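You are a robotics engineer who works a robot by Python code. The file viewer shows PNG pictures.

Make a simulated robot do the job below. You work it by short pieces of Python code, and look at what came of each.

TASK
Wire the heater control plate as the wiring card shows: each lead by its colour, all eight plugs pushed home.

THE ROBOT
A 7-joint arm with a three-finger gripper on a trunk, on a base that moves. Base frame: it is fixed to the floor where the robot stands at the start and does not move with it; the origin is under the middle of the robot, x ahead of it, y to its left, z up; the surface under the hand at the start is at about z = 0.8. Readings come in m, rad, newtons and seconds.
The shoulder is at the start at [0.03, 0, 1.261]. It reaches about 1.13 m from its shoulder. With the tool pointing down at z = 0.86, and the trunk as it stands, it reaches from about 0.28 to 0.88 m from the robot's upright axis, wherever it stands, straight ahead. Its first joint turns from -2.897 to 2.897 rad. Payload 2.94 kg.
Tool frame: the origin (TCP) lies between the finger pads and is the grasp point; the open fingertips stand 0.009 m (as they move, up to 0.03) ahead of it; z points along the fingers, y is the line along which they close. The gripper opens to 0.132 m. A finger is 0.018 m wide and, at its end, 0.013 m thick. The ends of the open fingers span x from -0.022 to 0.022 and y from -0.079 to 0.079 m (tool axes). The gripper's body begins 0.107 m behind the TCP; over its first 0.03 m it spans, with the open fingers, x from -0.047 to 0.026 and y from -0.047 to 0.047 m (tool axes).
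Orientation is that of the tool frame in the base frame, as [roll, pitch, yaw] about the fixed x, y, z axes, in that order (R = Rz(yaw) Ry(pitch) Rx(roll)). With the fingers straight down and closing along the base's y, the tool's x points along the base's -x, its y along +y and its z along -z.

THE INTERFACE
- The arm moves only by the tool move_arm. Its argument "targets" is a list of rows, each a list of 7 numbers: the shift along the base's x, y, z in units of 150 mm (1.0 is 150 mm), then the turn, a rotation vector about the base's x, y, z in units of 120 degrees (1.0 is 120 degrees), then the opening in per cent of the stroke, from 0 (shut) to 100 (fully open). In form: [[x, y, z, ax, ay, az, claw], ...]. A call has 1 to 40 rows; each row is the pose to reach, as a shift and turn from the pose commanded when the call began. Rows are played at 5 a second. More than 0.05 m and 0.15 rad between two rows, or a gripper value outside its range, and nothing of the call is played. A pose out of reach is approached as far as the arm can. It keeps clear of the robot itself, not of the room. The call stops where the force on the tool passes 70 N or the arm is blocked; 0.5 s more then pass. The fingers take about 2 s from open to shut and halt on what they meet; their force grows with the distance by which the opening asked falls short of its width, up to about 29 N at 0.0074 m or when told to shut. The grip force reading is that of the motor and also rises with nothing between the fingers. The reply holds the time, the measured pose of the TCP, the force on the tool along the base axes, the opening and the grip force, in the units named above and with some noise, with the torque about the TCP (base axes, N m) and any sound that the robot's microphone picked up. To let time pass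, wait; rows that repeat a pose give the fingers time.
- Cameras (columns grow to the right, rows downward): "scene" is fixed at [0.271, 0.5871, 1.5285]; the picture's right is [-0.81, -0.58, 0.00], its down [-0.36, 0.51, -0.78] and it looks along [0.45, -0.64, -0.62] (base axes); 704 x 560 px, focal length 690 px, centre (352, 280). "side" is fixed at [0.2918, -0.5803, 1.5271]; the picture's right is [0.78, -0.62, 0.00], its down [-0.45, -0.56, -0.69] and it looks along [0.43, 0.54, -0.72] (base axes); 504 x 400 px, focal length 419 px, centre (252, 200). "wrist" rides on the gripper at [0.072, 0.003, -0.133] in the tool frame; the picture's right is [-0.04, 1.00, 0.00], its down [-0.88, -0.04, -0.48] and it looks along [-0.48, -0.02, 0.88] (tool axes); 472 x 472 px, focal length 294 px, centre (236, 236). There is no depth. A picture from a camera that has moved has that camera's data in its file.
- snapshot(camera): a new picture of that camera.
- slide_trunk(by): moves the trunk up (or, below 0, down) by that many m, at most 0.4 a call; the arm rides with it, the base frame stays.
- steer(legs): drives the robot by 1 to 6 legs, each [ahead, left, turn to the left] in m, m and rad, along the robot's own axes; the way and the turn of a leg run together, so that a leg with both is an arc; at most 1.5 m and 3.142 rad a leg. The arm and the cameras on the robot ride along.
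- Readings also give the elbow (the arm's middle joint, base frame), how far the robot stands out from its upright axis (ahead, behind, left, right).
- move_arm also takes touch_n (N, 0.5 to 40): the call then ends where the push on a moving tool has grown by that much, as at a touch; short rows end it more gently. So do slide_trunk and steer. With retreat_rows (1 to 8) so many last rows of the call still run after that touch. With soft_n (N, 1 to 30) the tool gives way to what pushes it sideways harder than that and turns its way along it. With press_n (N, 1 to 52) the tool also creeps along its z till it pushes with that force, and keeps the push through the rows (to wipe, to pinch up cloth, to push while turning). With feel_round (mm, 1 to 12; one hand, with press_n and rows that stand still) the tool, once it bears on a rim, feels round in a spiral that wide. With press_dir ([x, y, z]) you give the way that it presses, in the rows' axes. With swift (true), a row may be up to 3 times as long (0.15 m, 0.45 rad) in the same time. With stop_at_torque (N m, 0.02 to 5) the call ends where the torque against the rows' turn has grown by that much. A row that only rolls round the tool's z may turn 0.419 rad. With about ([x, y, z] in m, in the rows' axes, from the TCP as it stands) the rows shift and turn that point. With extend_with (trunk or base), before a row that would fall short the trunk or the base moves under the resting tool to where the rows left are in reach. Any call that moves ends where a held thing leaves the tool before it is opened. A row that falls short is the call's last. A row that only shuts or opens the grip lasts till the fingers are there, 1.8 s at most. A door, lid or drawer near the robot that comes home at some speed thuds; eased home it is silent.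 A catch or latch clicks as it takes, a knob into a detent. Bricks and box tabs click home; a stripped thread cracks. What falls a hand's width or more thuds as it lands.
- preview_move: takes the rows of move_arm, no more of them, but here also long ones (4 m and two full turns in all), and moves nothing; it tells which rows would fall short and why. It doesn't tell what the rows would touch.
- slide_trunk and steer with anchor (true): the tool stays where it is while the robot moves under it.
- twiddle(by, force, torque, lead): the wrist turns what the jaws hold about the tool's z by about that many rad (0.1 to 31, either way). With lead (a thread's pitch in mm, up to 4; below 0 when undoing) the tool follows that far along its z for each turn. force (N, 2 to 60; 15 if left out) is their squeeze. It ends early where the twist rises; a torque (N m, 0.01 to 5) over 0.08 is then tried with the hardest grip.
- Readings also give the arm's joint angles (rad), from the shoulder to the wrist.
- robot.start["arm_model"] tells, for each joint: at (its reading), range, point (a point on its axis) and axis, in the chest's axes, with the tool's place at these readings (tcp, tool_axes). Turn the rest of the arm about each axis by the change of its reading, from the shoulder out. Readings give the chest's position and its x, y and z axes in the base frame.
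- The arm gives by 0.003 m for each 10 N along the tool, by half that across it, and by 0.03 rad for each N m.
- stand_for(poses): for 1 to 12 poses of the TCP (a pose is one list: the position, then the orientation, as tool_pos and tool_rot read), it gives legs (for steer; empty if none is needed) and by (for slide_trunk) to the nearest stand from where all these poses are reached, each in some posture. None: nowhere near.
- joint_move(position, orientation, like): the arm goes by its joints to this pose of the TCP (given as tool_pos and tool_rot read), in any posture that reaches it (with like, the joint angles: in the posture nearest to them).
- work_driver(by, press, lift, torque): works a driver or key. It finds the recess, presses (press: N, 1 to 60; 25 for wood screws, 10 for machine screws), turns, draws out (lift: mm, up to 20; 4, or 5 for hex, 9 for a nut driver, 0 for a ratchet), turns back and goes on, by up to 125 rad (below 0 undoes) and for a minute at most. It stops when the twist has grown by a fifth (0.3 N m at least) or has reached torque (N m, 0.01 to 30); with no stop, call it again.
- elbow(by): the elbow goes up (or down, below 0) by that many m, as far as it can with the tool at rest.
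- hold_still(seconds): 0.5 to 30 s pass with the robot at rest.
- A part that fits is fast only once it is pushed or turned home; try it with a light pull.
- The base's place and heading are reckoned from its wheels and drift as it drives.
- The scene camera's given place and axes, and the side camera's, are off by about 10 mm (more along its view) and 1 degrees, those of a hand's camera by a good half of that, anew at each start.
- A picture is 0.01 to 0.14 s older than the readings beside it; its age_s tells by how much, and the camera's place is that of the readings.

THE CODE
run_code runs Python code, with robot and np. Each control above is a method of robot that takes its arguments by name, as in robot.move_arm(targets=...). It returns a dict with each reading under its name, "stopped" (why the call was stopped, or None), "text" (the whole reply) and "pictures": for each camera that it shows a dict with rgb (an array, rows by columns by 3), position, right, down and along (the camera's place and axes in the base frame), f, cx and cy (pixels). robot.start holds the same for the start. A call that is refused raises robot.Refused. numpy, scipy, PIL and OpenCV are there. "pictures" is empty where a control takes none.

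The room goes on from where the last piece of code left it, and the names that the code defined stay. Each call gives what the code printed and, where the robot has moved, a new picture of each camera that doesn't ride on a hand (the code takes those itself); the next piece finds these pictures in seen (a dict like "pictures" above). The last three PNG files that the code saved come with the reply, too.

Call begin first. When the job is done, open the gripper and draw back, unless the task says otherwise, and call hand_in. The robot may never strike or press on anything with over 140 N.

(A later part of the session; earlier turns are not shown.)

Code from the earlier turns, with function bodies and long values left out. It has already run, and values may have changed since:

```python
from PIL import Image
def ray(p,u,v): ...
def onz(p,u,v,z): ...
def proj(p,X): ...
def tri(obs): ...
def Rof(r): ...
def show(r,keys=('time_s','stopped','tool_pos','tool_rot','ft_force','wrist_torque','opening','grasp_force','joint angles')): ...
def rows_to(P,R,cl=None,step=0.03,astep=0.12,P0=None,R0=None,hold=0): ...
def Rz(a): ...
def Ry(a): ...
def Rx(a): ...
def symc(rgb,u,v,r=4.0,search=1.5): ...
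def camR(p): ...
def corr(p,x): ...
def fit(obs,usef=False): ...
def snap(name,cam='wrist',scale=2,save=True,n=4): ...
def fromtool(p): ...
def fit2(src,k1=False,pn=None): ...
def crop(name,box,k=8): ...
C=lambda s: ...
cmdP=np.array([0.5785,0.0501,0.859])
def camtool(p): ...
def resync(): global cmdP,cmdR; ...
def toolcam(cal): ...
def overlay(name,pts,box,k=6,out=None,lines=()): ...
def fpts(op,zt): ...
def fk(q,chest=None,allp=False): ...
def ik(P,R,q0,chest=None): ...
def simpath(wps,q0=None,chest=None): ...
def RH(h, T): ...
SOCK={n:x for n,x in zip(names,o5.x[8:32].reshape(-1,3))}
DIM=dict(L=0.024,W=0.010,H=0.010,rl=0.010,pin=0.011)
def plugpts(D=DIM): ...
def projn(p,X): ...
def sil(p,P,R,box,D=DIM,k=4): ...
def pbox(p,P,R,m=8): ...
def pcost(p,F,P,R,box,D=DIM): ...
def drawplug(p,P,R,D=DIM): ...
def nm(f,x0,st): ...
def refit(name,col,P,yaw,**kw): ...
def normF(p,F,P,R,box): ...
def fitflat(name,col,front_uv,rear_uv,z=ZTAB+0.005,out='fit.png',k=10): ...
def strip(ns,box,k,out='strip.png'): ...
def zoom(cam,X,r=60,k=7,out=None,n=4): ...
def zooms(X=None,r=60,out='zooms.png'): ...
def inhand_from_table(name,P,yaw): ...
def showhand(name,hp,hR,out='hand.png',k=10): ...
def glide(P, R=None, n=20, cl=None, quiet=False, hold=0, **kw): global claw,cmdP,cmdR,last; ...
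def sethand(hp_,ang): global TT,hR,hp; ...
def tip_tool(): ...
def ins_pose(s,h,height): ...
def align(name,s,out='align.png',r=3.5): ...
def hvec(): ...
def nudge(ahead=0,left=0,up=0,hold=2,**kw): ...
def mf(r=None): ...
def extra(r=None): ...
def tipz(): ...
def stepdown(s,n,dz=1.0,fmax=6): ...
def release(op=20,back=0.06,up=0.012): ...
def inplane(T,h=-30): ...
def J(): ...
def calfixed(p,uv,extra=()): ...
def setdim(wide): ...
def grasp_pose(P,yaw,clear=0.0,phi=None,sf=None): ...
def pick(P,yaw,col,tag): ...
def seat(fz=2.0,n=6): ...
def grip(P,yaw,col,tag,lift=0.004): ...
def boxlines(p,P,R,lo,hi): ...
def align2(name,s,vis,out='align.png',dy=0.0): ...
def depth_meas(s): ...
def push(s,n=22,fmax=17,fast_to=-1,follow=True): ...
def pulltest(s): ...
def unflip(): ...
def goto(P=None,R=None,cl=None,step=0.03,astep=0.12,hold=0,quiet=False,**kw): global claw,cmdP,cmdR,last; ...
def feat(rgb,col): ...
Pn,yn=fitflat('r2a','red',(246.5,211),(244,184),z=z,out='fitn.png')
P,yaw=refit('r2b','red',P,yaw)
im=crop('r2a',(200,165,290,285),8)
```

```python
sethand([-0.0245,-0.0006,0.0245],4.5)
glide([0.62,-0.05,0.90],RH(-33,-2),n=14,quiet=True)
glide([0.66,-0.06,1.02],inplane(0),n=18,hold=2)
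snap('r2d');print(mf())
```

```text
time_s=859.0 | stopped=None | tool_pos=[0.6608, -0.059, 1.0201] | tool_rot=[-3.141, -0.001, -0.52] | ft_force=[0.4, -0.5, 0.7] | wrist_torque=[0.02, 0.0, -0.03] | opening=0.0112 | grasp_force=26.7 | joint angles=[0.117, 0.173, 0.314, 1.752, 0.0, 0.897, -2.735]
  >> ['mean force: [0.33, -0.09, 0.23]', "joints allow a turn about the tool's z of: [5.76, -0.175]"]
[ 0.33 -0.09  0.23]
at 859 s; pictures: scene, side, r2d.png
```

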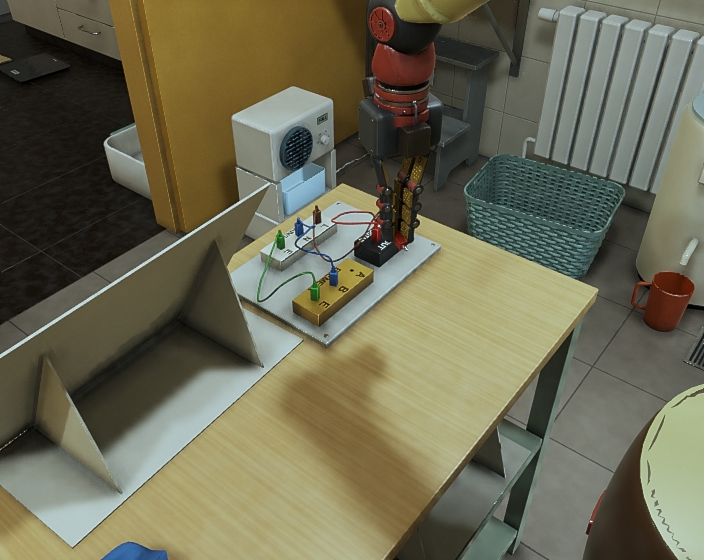

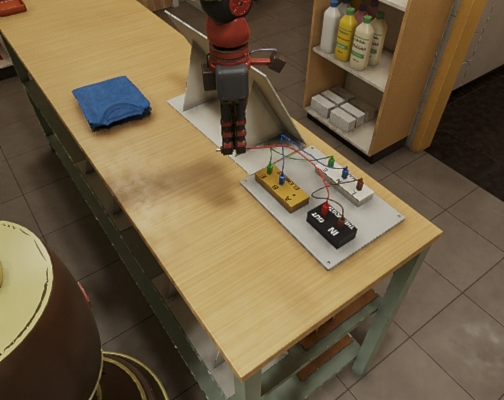

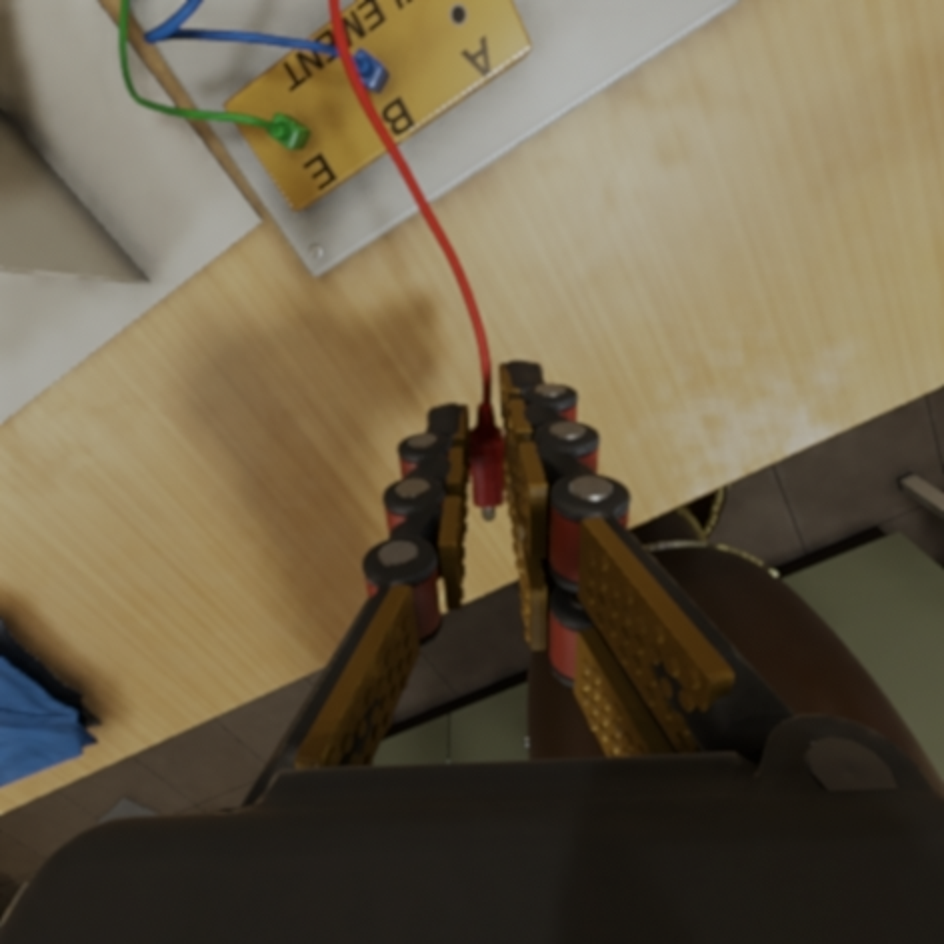

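```python
goto([0.66,-0.06,1.02],inplane(25));J()
goto([0.66,-0.06,1.02],inplane(84));J()
snap('r2e')
```

```text
time_s=860.3 | stopped=None | tool_pos=[0.6595, -0.0587, 1.0216] | tool_rot=[-2.964, -0.403, -0.555] | ft_force=[0.2, 0.0, 0.0] | wrist_torque=[0.02, 0.05, -0.01] | opening=0.0112 | grasp_force=26.3 | joint angles=[0.113, -0.073, 0.433, 2.014, -0.019, 0.326, -2.717]
  >> ["joints allow a turn about the tool's z of: [5.76, -0.175]"]
[0.113, -0.073, 0.433, 2.014, -0.019, 0.326, -2.717] None
time_s=862.7 | stopped=None | tool_pos=[0.66, -0.0593, 1.0197] | tool_rot=[-1.824, -1.157, -1.456] | ft_force=[-1.2, -0.4, -0.6] | wrist_torque=[-0.03, -0.04, 0.02] | opening=0.0112 | grasp_force=26.2 | joint angles=[0.113, -0.136, 1.002, 2.136, 0.007, -1.332, -2.74]
  >> ["joints allow a turn about the tool's z of: [5.585, -0.175]"]
[0.113, -0.136, 1.002, 2.136, 0.007, -1.332, -2.74] None
at 863 s; pictures: scene, side, r2e.png
```

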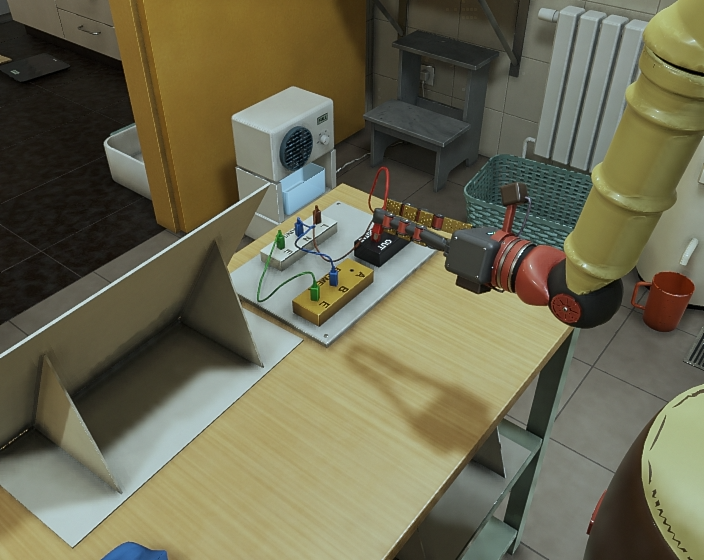

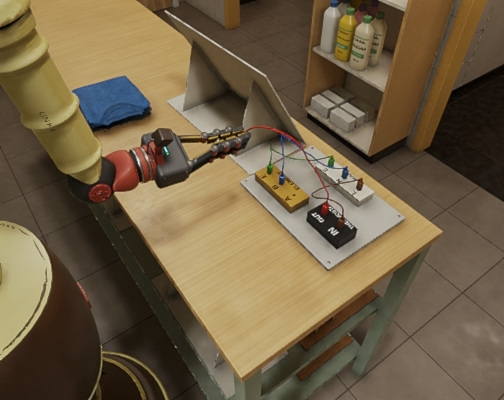

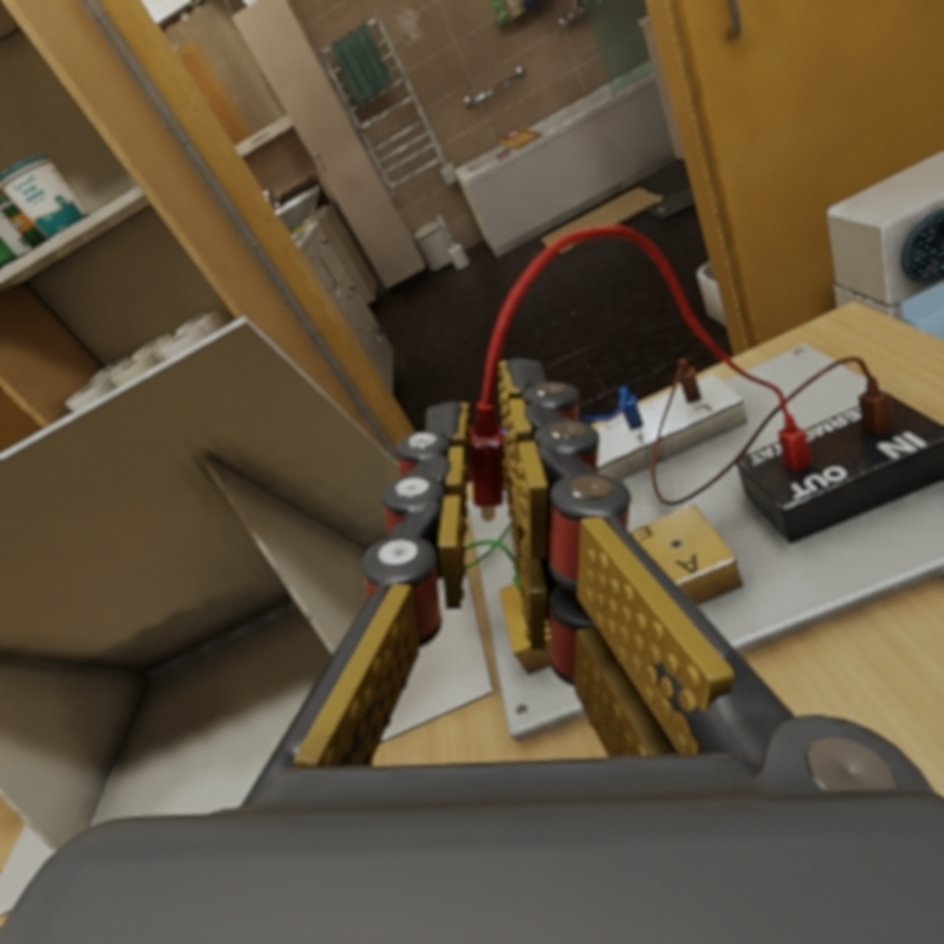

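```python
glide([0.70,-0.15,1.0],Rz(40)@inplane(84),n=16);J()
glide([0.72,-0.16,0.97],RH(35,TT),n=12,hold=2);J()
snap('r2f')
p=C('r2e')
for uv in [(790,512),(740,460),(692,503),(735,562)]:
    print(uv,onz(p,uv[0]/2,uv[1]/2,0.8456),onz(p,uv[0]/2,uv[1]/2,0.8393))
```

```text
time_s=867.0 | stopped=None | tool_pos=[0.701, -0.1501, 1.0005] | tool_rot=[-1.831, -1.161, -0.751] | ft_force=[0.4, -0.5, 0.2] | wrist_torque=[0.01, 0.01, 0.0] | opening=0.0112 | grasp_force=26.5 | joint angles=[0.709, 0.227, 0.864, 1.684, -1.339, -1.375, -2.388]
  >> ["joints allow a turn about the tool's z of: [5.411, -0.698]"]
[0.709, 0.227, 0.864, 1.684, -1.339, -1.375, -2.388] None
time_s=870.0 | stopped=None | tool_pos=[0.7221, -0.1603, 0.97] | tool_rot=[3.078, -1.492, 0.676] | ft_force=[0.0, 0.1, -0.3] | wrist_torque=[-0.01, 0.03, 0.02] | opening=0.0112 | grasp_force=26.9 | joint angles=[0.703, 0.314, 0.927, 1.524, -1.356, -1.405, -2.782]
  >> ['mean force: [-0.08, 0.19, -0.07]', "joints allow a turn about the tool's z of: [5.934, -0.349]"]
[0.703, 0.314, 0.927, 1.524, -1.356, -1.405, -2.782] None
(790, 512) [ 0.7581 -0.1842  0.8456] [ 0.7639 -0.1869  0.8393]
(740, 460) [ 0.815  -0.187   0.8456] [ 0.8221 -0.1898  0.8393]
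(692, 503) [ 0.7984 -0.1456  0.8456] [ 0.8051 -0.1473  0.8393]
(735, 562) [ 0.7425 -0.1426  0.8456] [ 0.7479 -0.1443  0.8393]
at 870 s; pictures: scene, side, r2f.png
```

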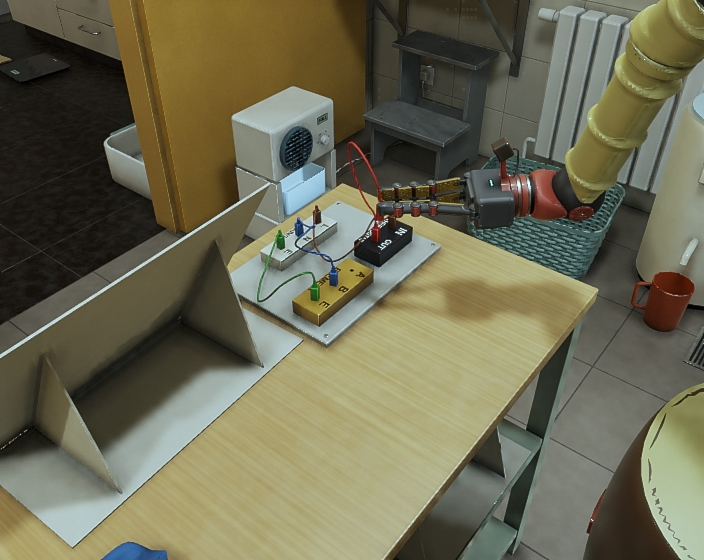

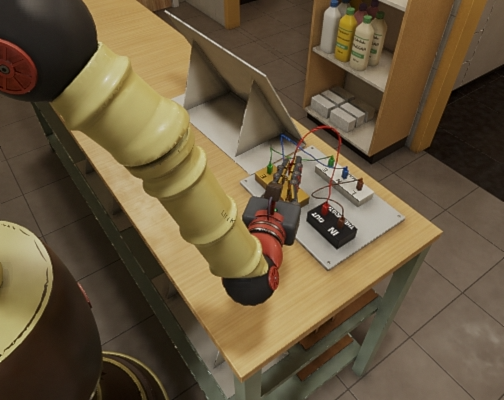

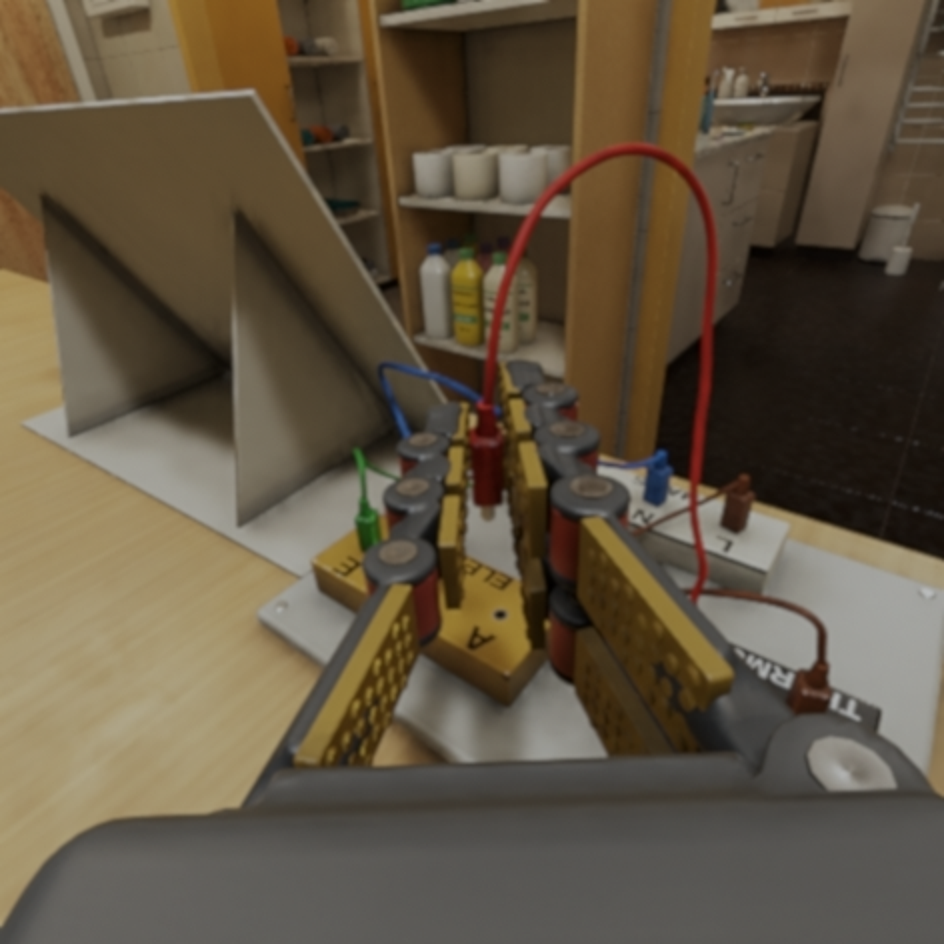

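```python
Pi,Ri=ins_pose('A',33,0.035);print(Pi)
glide(Pi,Ri,n=14,quiet=True);J()
Pi,Ri=ins_pose('A',33,0.010)
glide(Pi,Ri,n=8,hold=4);J()
snap('r2g');d=align2('r2g','A',[]);zooms(SOCK['A']+[0,0,0.02],r=40)
```

```text
[ 0.7602 -0.1367  0.9112]
[0.611, 0.447, 0.958, 1.417, -1.225, -1.382, -2.848] None
time_s=875.5 | stopped=None | tool_pos=[0.7612, -0.1362, 0.8859] | tool_rot=[3.095, -1.495, 0.624] | ft_force=[-0.6, -0.2, -0.4] | wrist_torque=[0.0, 0.0, -0.02] | opening=0.0112 | grasp_force=26.5 | joint angles=[0.609, 0.503, 0.97, 1.375, -1.22, -1.391, -2.873]
  >> ['mean force: [-0.21, -0.1, -0.26]', "joints allow a turn about the tool's z of: [5.934, -0.175]"]
[0.609, 0.503, 0.97, 1.375, -1.22, -1.391, -2.873] None
['A'] res [-0.01 -0.  ] | hole from tip: ahead -2.81 left 0.19 up -10.01 lean deg [ 0.1 -0.2] cmd height 10.0
at 876 s; pictures: scene, side, r2g.png, align.png, zooms.png
```

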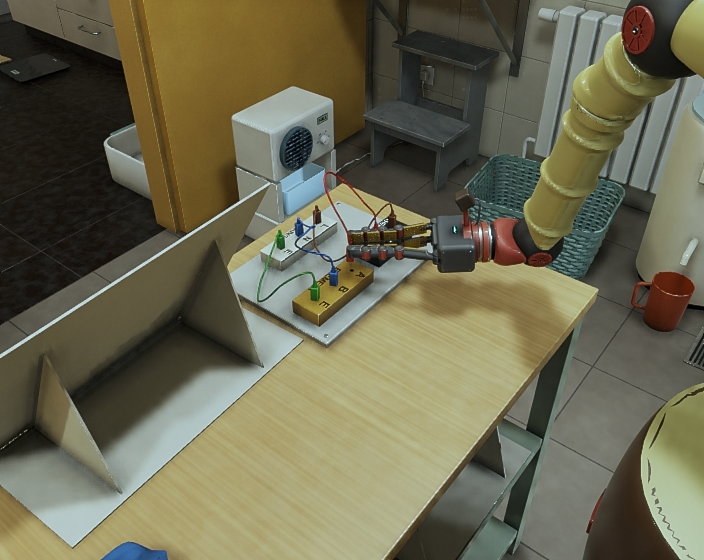

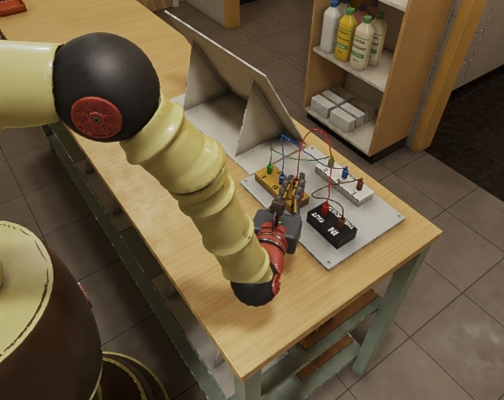

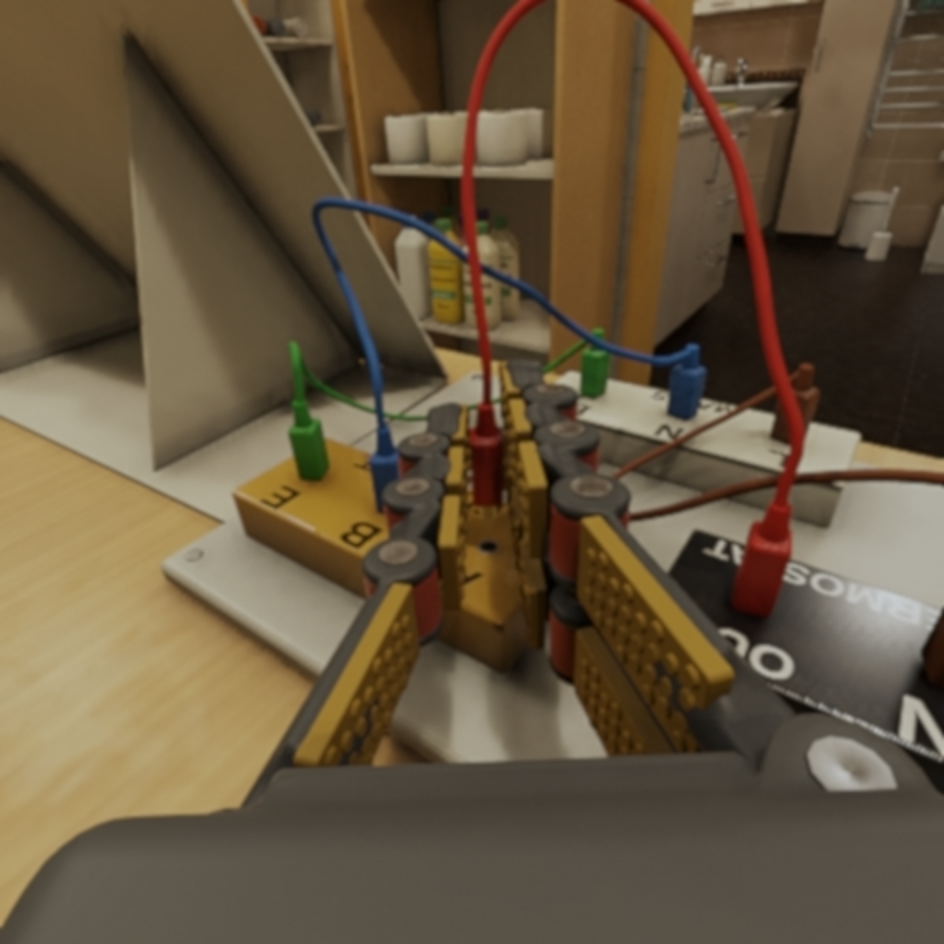

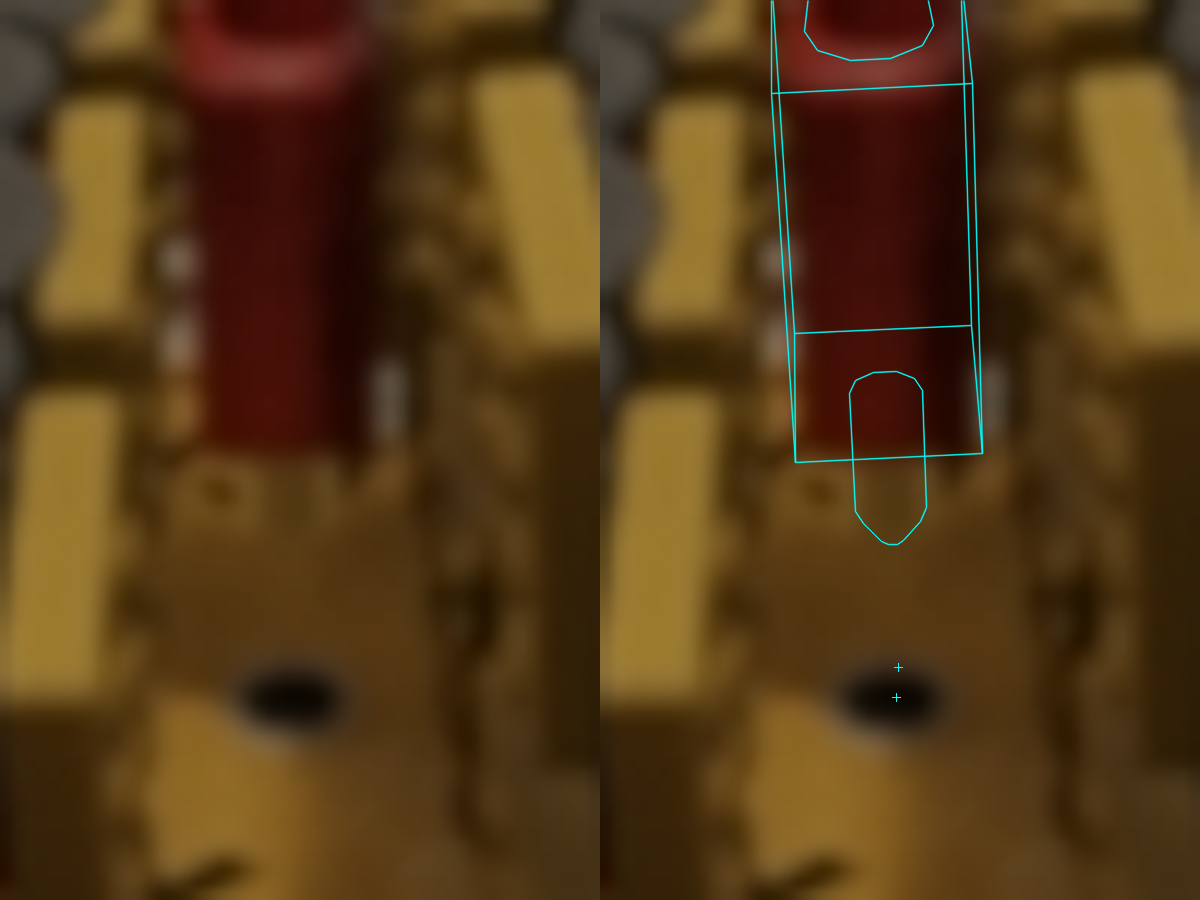

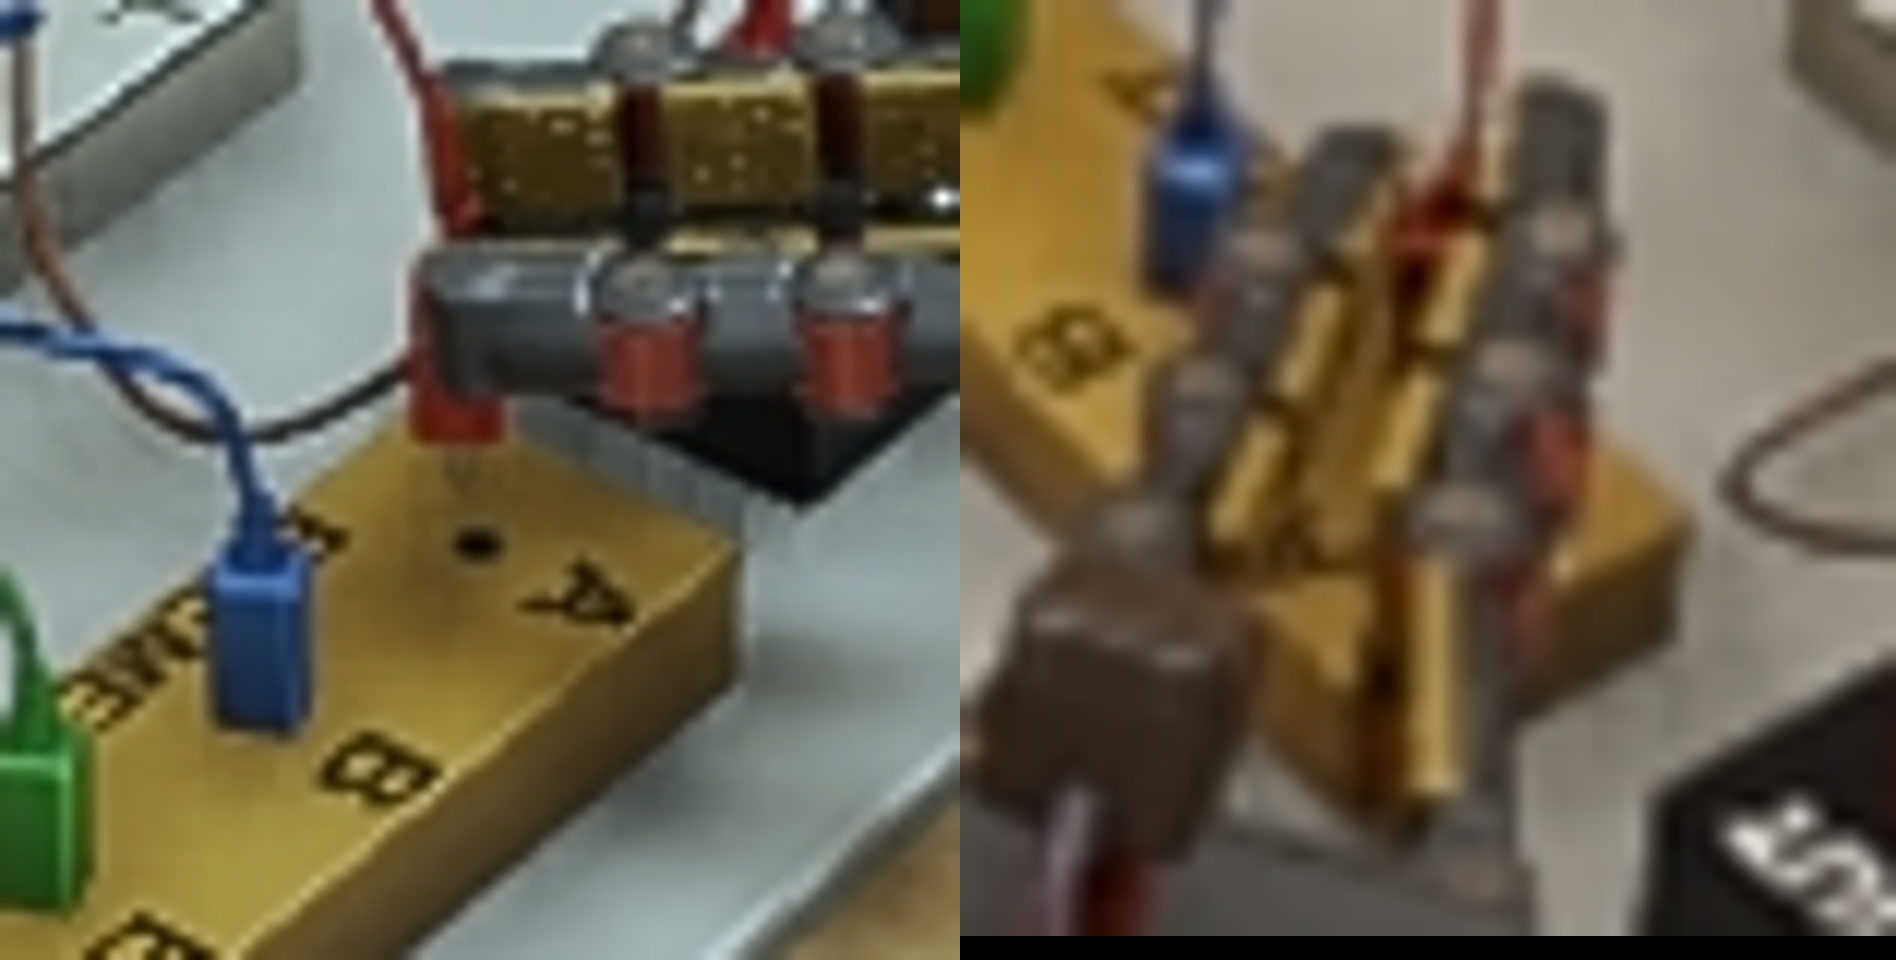

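```python
nudge(d[0]+0.3,d[1],-5,hold=4)
snap('r2h',save=False);d=align2('r2h','A',[]);zooms(SOCK['A']+[0,0,0.01],r=24);J()
```

```text
['A'] res [0.01 0.  ] | hole from tip: ahead 0.58 left -0.46 up -5.89 lean deg [ 0.2 -0.2] cmd height 5.0
[0.614, 0.51, 0.974, 1.372, -1.223, -1.395, -2.88] None
at 877 s; pictures: scene, side, align.png, zooms.png
```

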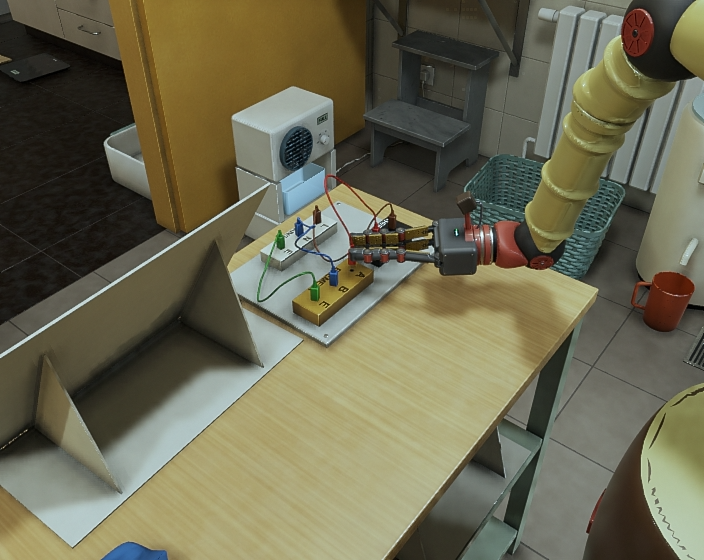

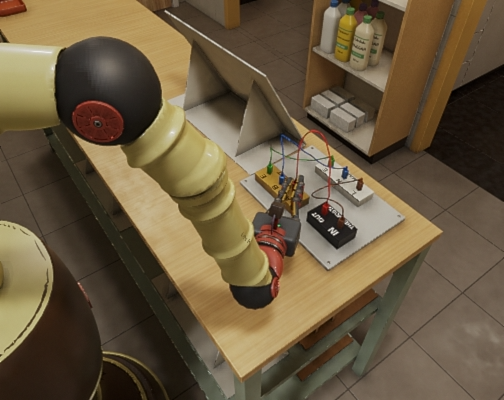

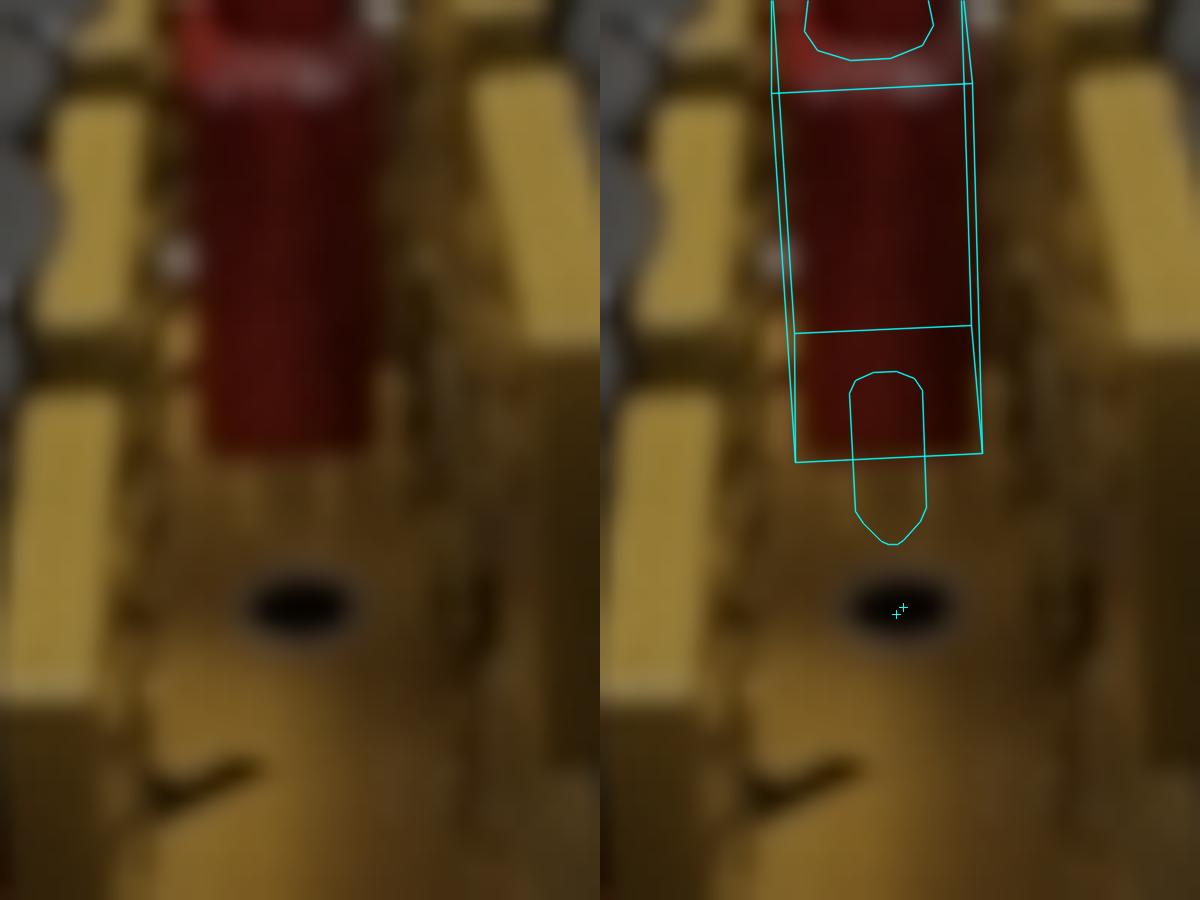

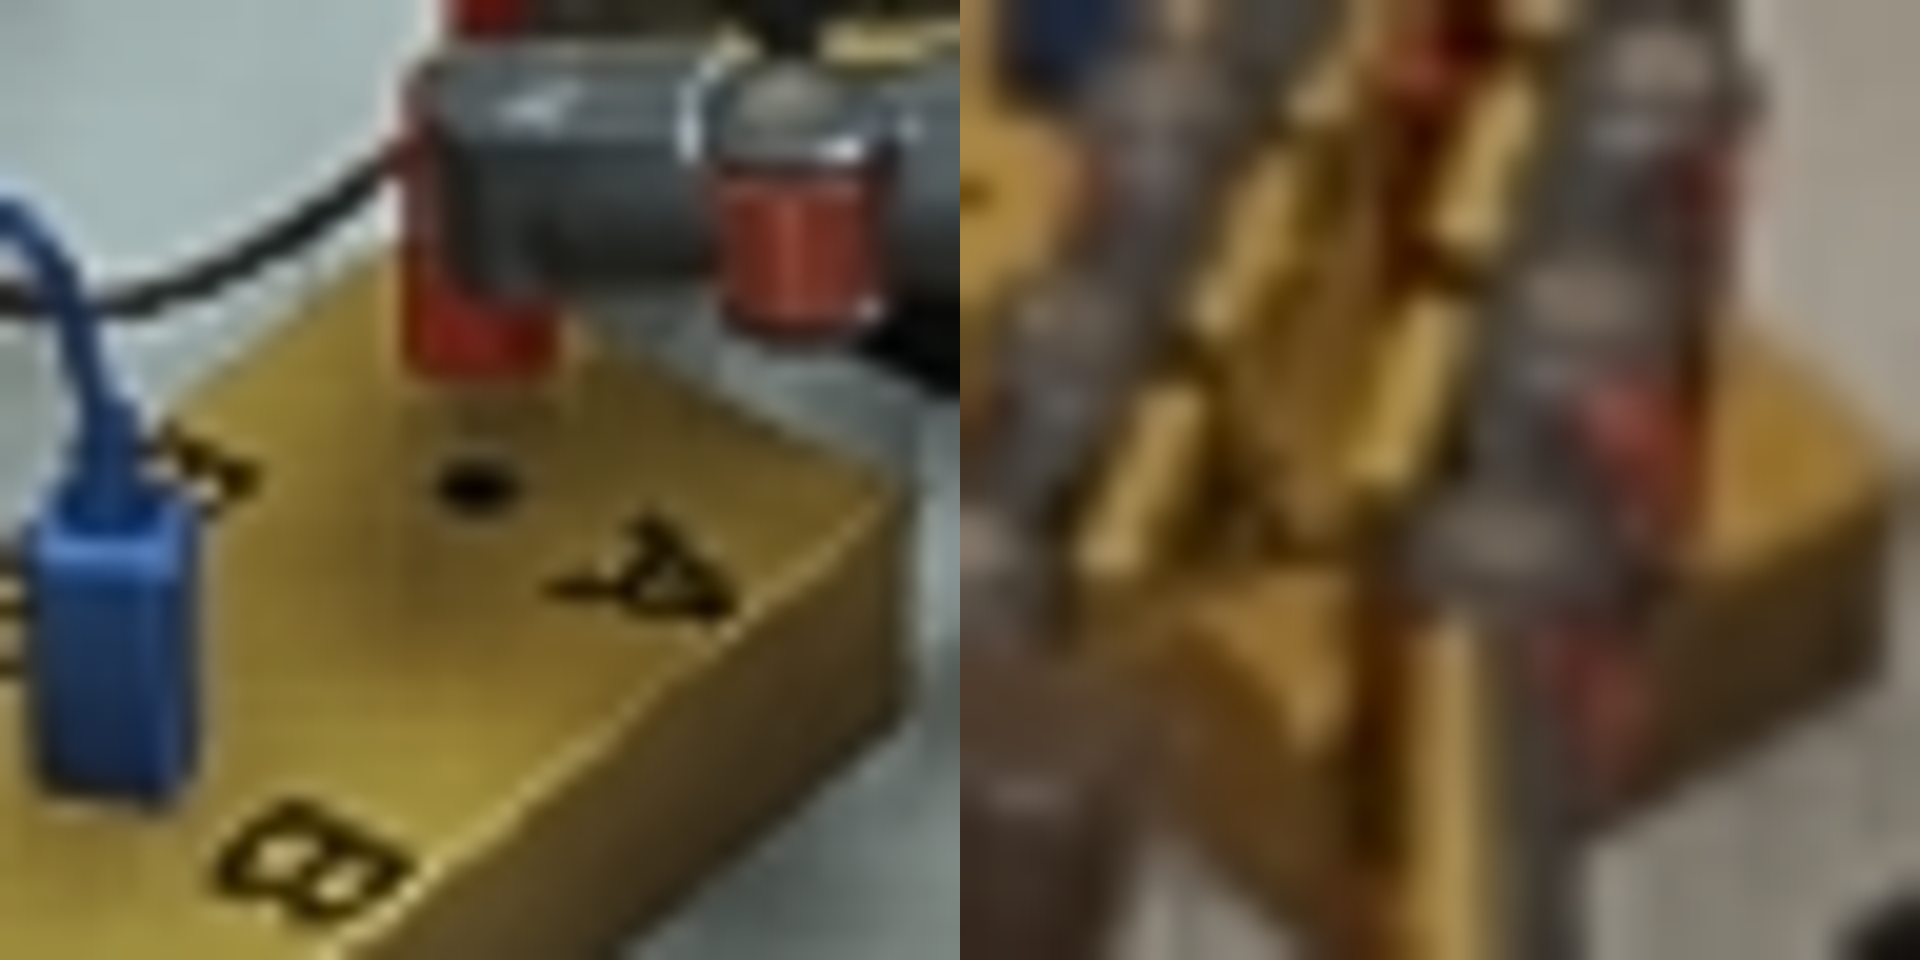

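```python
nudge(0.3,-0.35,-2,hold=4)
snap('r2i',save=False);d=align2('r2i','A',[],out=None)
if abs(d[0])<1.0 and abs(d[1])<0.6:
    ok=push('A');print('snapped',ok)
snap('r2j');zooms(SOCK['A']+[0,0,0.01],r=24);J()
```

```text
['A'] res [-0. -0.] | hole from tip: ahead 0.51 left 0.28 up -4.47 lean deg [ 0.1 -0.3] cmd height 3.0
cmd 0.0 meas -0.2 F [-0.   0.2 -0. ] 0.0112 []
cmd 1.0 meas 2.1 F [-0.7  0.9  0.9] 0.0112 []
cmd 2.0 meas 2.3 F [-0.8  1.1  1.5] 0.0112 []
cmd 3.0 meas 2.6 F [-1.1  1.7  2.5] 0.0112 []
cmd 4.0 meas 3.2 F [-1.1  0.3  3.6] 0.0112 []
cmd 5.0 meas 3.5 F [-1.2  0.3  4.5] 0.0112 []
cmd 6.0 meas 5.0 F [-1.2  0.2  5.2] 0.0112 []
cmd 7.0 meas 5.5 F [-1.2  2.1  6.9] 0.0112 []
cmd 8.0 meas 4.6 F [0.4 1.  7.2] 0.0112 []
cmd 9.0 meas 5.1 F [-1.1  1.1  9.1] 0.0112 []
cmd 10.0 meas 7.6 F [-1.2  0.8  8.4] 0.0112 []
cmd 11.0 meas 7.6 F [1.2 0.2 7.4] 0.0112 []
cmd 12.0 meas 10.2 F [1.4 0.9 8. ] 0.0112 ['heard: snap']
cmd 13.0 meas 10.4 F [-0.5  0.6  7.4] 0.0112 []
cmd 14.0 meas 10.7 F [-1.3  1.2  9.6] 0.0112 []
cmd 15.0 meas 10.7 F [ 0.4  2.  11.7] 0.0112 []
cmd 16.0 meas 10.7 F [ 0.7  2.6 14.3] 0.0112 []
snapped True
[0.614, 0.583, 0.969, 1.33, -1.218, -1.417, -2.908] None
at 898 s; pictures: scene, side, r2j.png, zooms.png
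```

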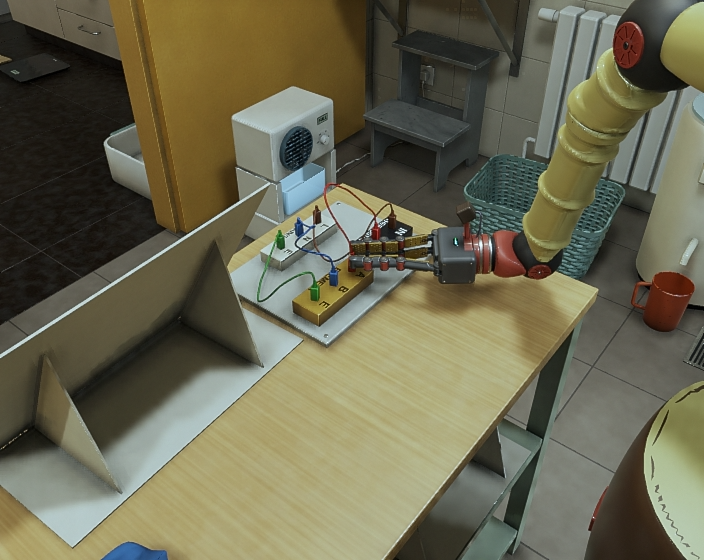

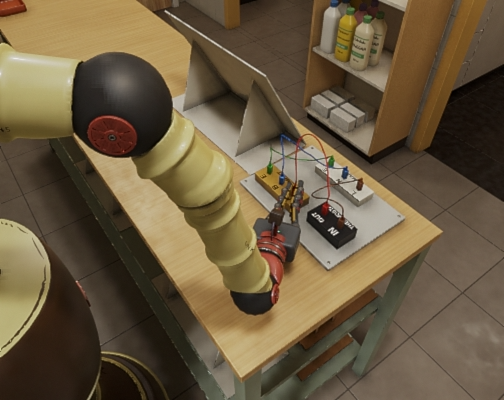

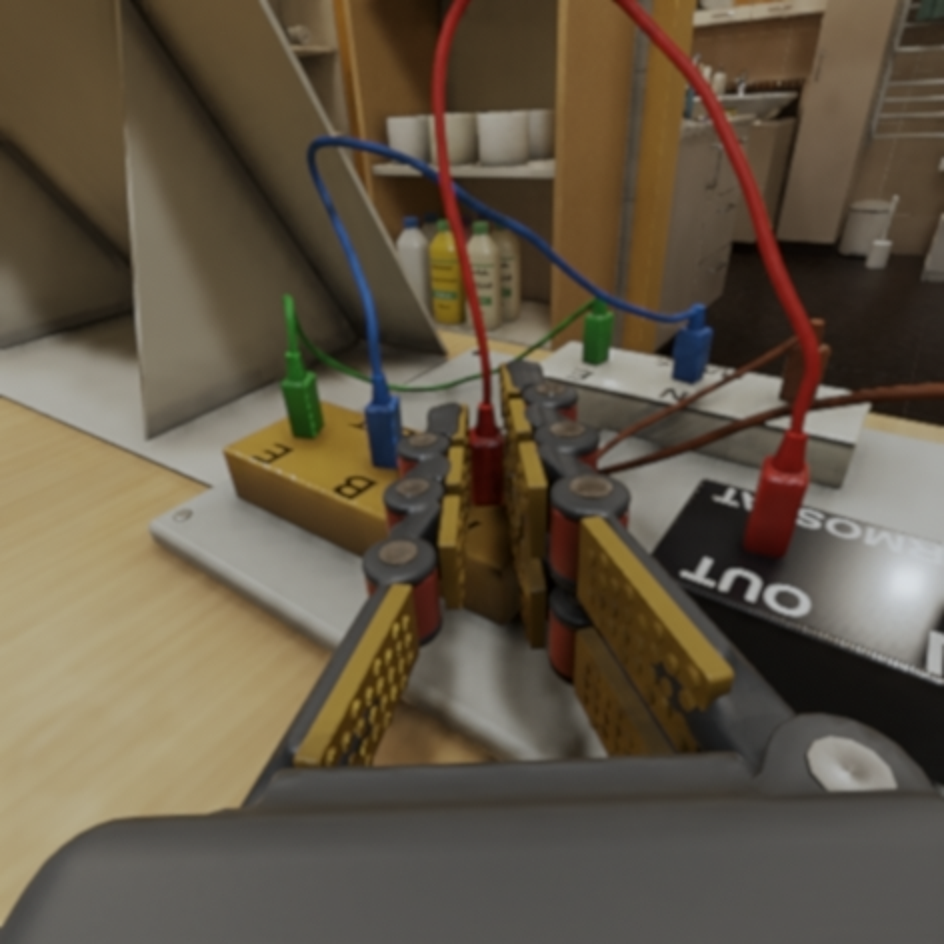

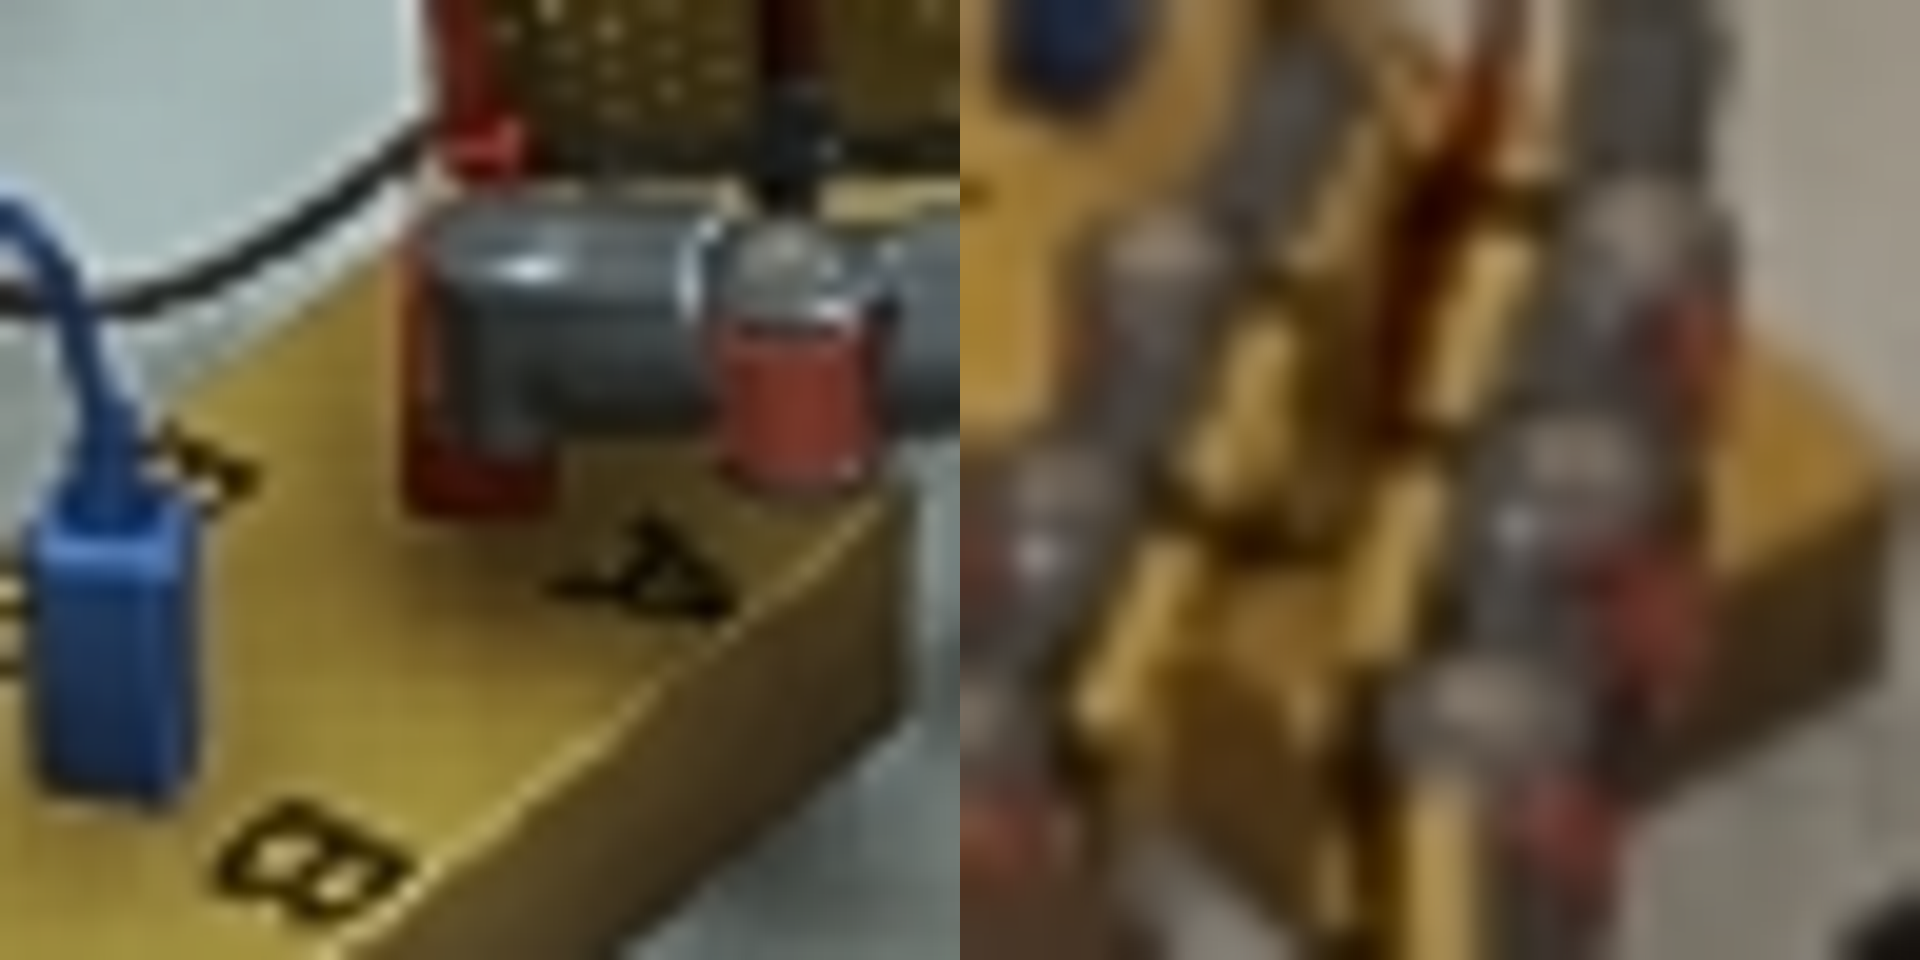

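```python
pulltest('A')
release(op=16,back=0.06,up=0.012)
snap('r2k');zooms(SOCK['A']+[0,0,0.01],r=40);J()
```

```text
cmd 9.8 meas 10.7 F [ 2.1 -1.4  0.7] []
cmd 9.0 meas 10.6 F [ 2.8 -2.4 -2.4] []
unloaded [ 3.09 -0.27 -0.07]
opened 0.0208 [ 0.93 -0.05 -0.03] []
time_s=910.3 | stopped=None | tool_pos=[0.7073, -0.1698, 0.8796] | tool_rot=[3.083, -1.497, 0.633] | ft_force=[0.0, 0.1, 0.3] | wrist_torque=[-0.03, -0.01, 0.03] | opening=0.0208 | grasp_force=0.0 | joint angles=[0.731, 0.499, 0.995, 1.408, -1.326, -1.436, -2.918]
  >> ['mean force: [-0.68, -0.1, -0.2]', "joints allow a turn about the tool's z of: [5.934, -0.175]"]
[0.731, 0.499, 0.995, 1.408, -1.326, -1.436, -2.918] None
at 910 s; pictures: scene, side, r2k.png, zooms.png
```

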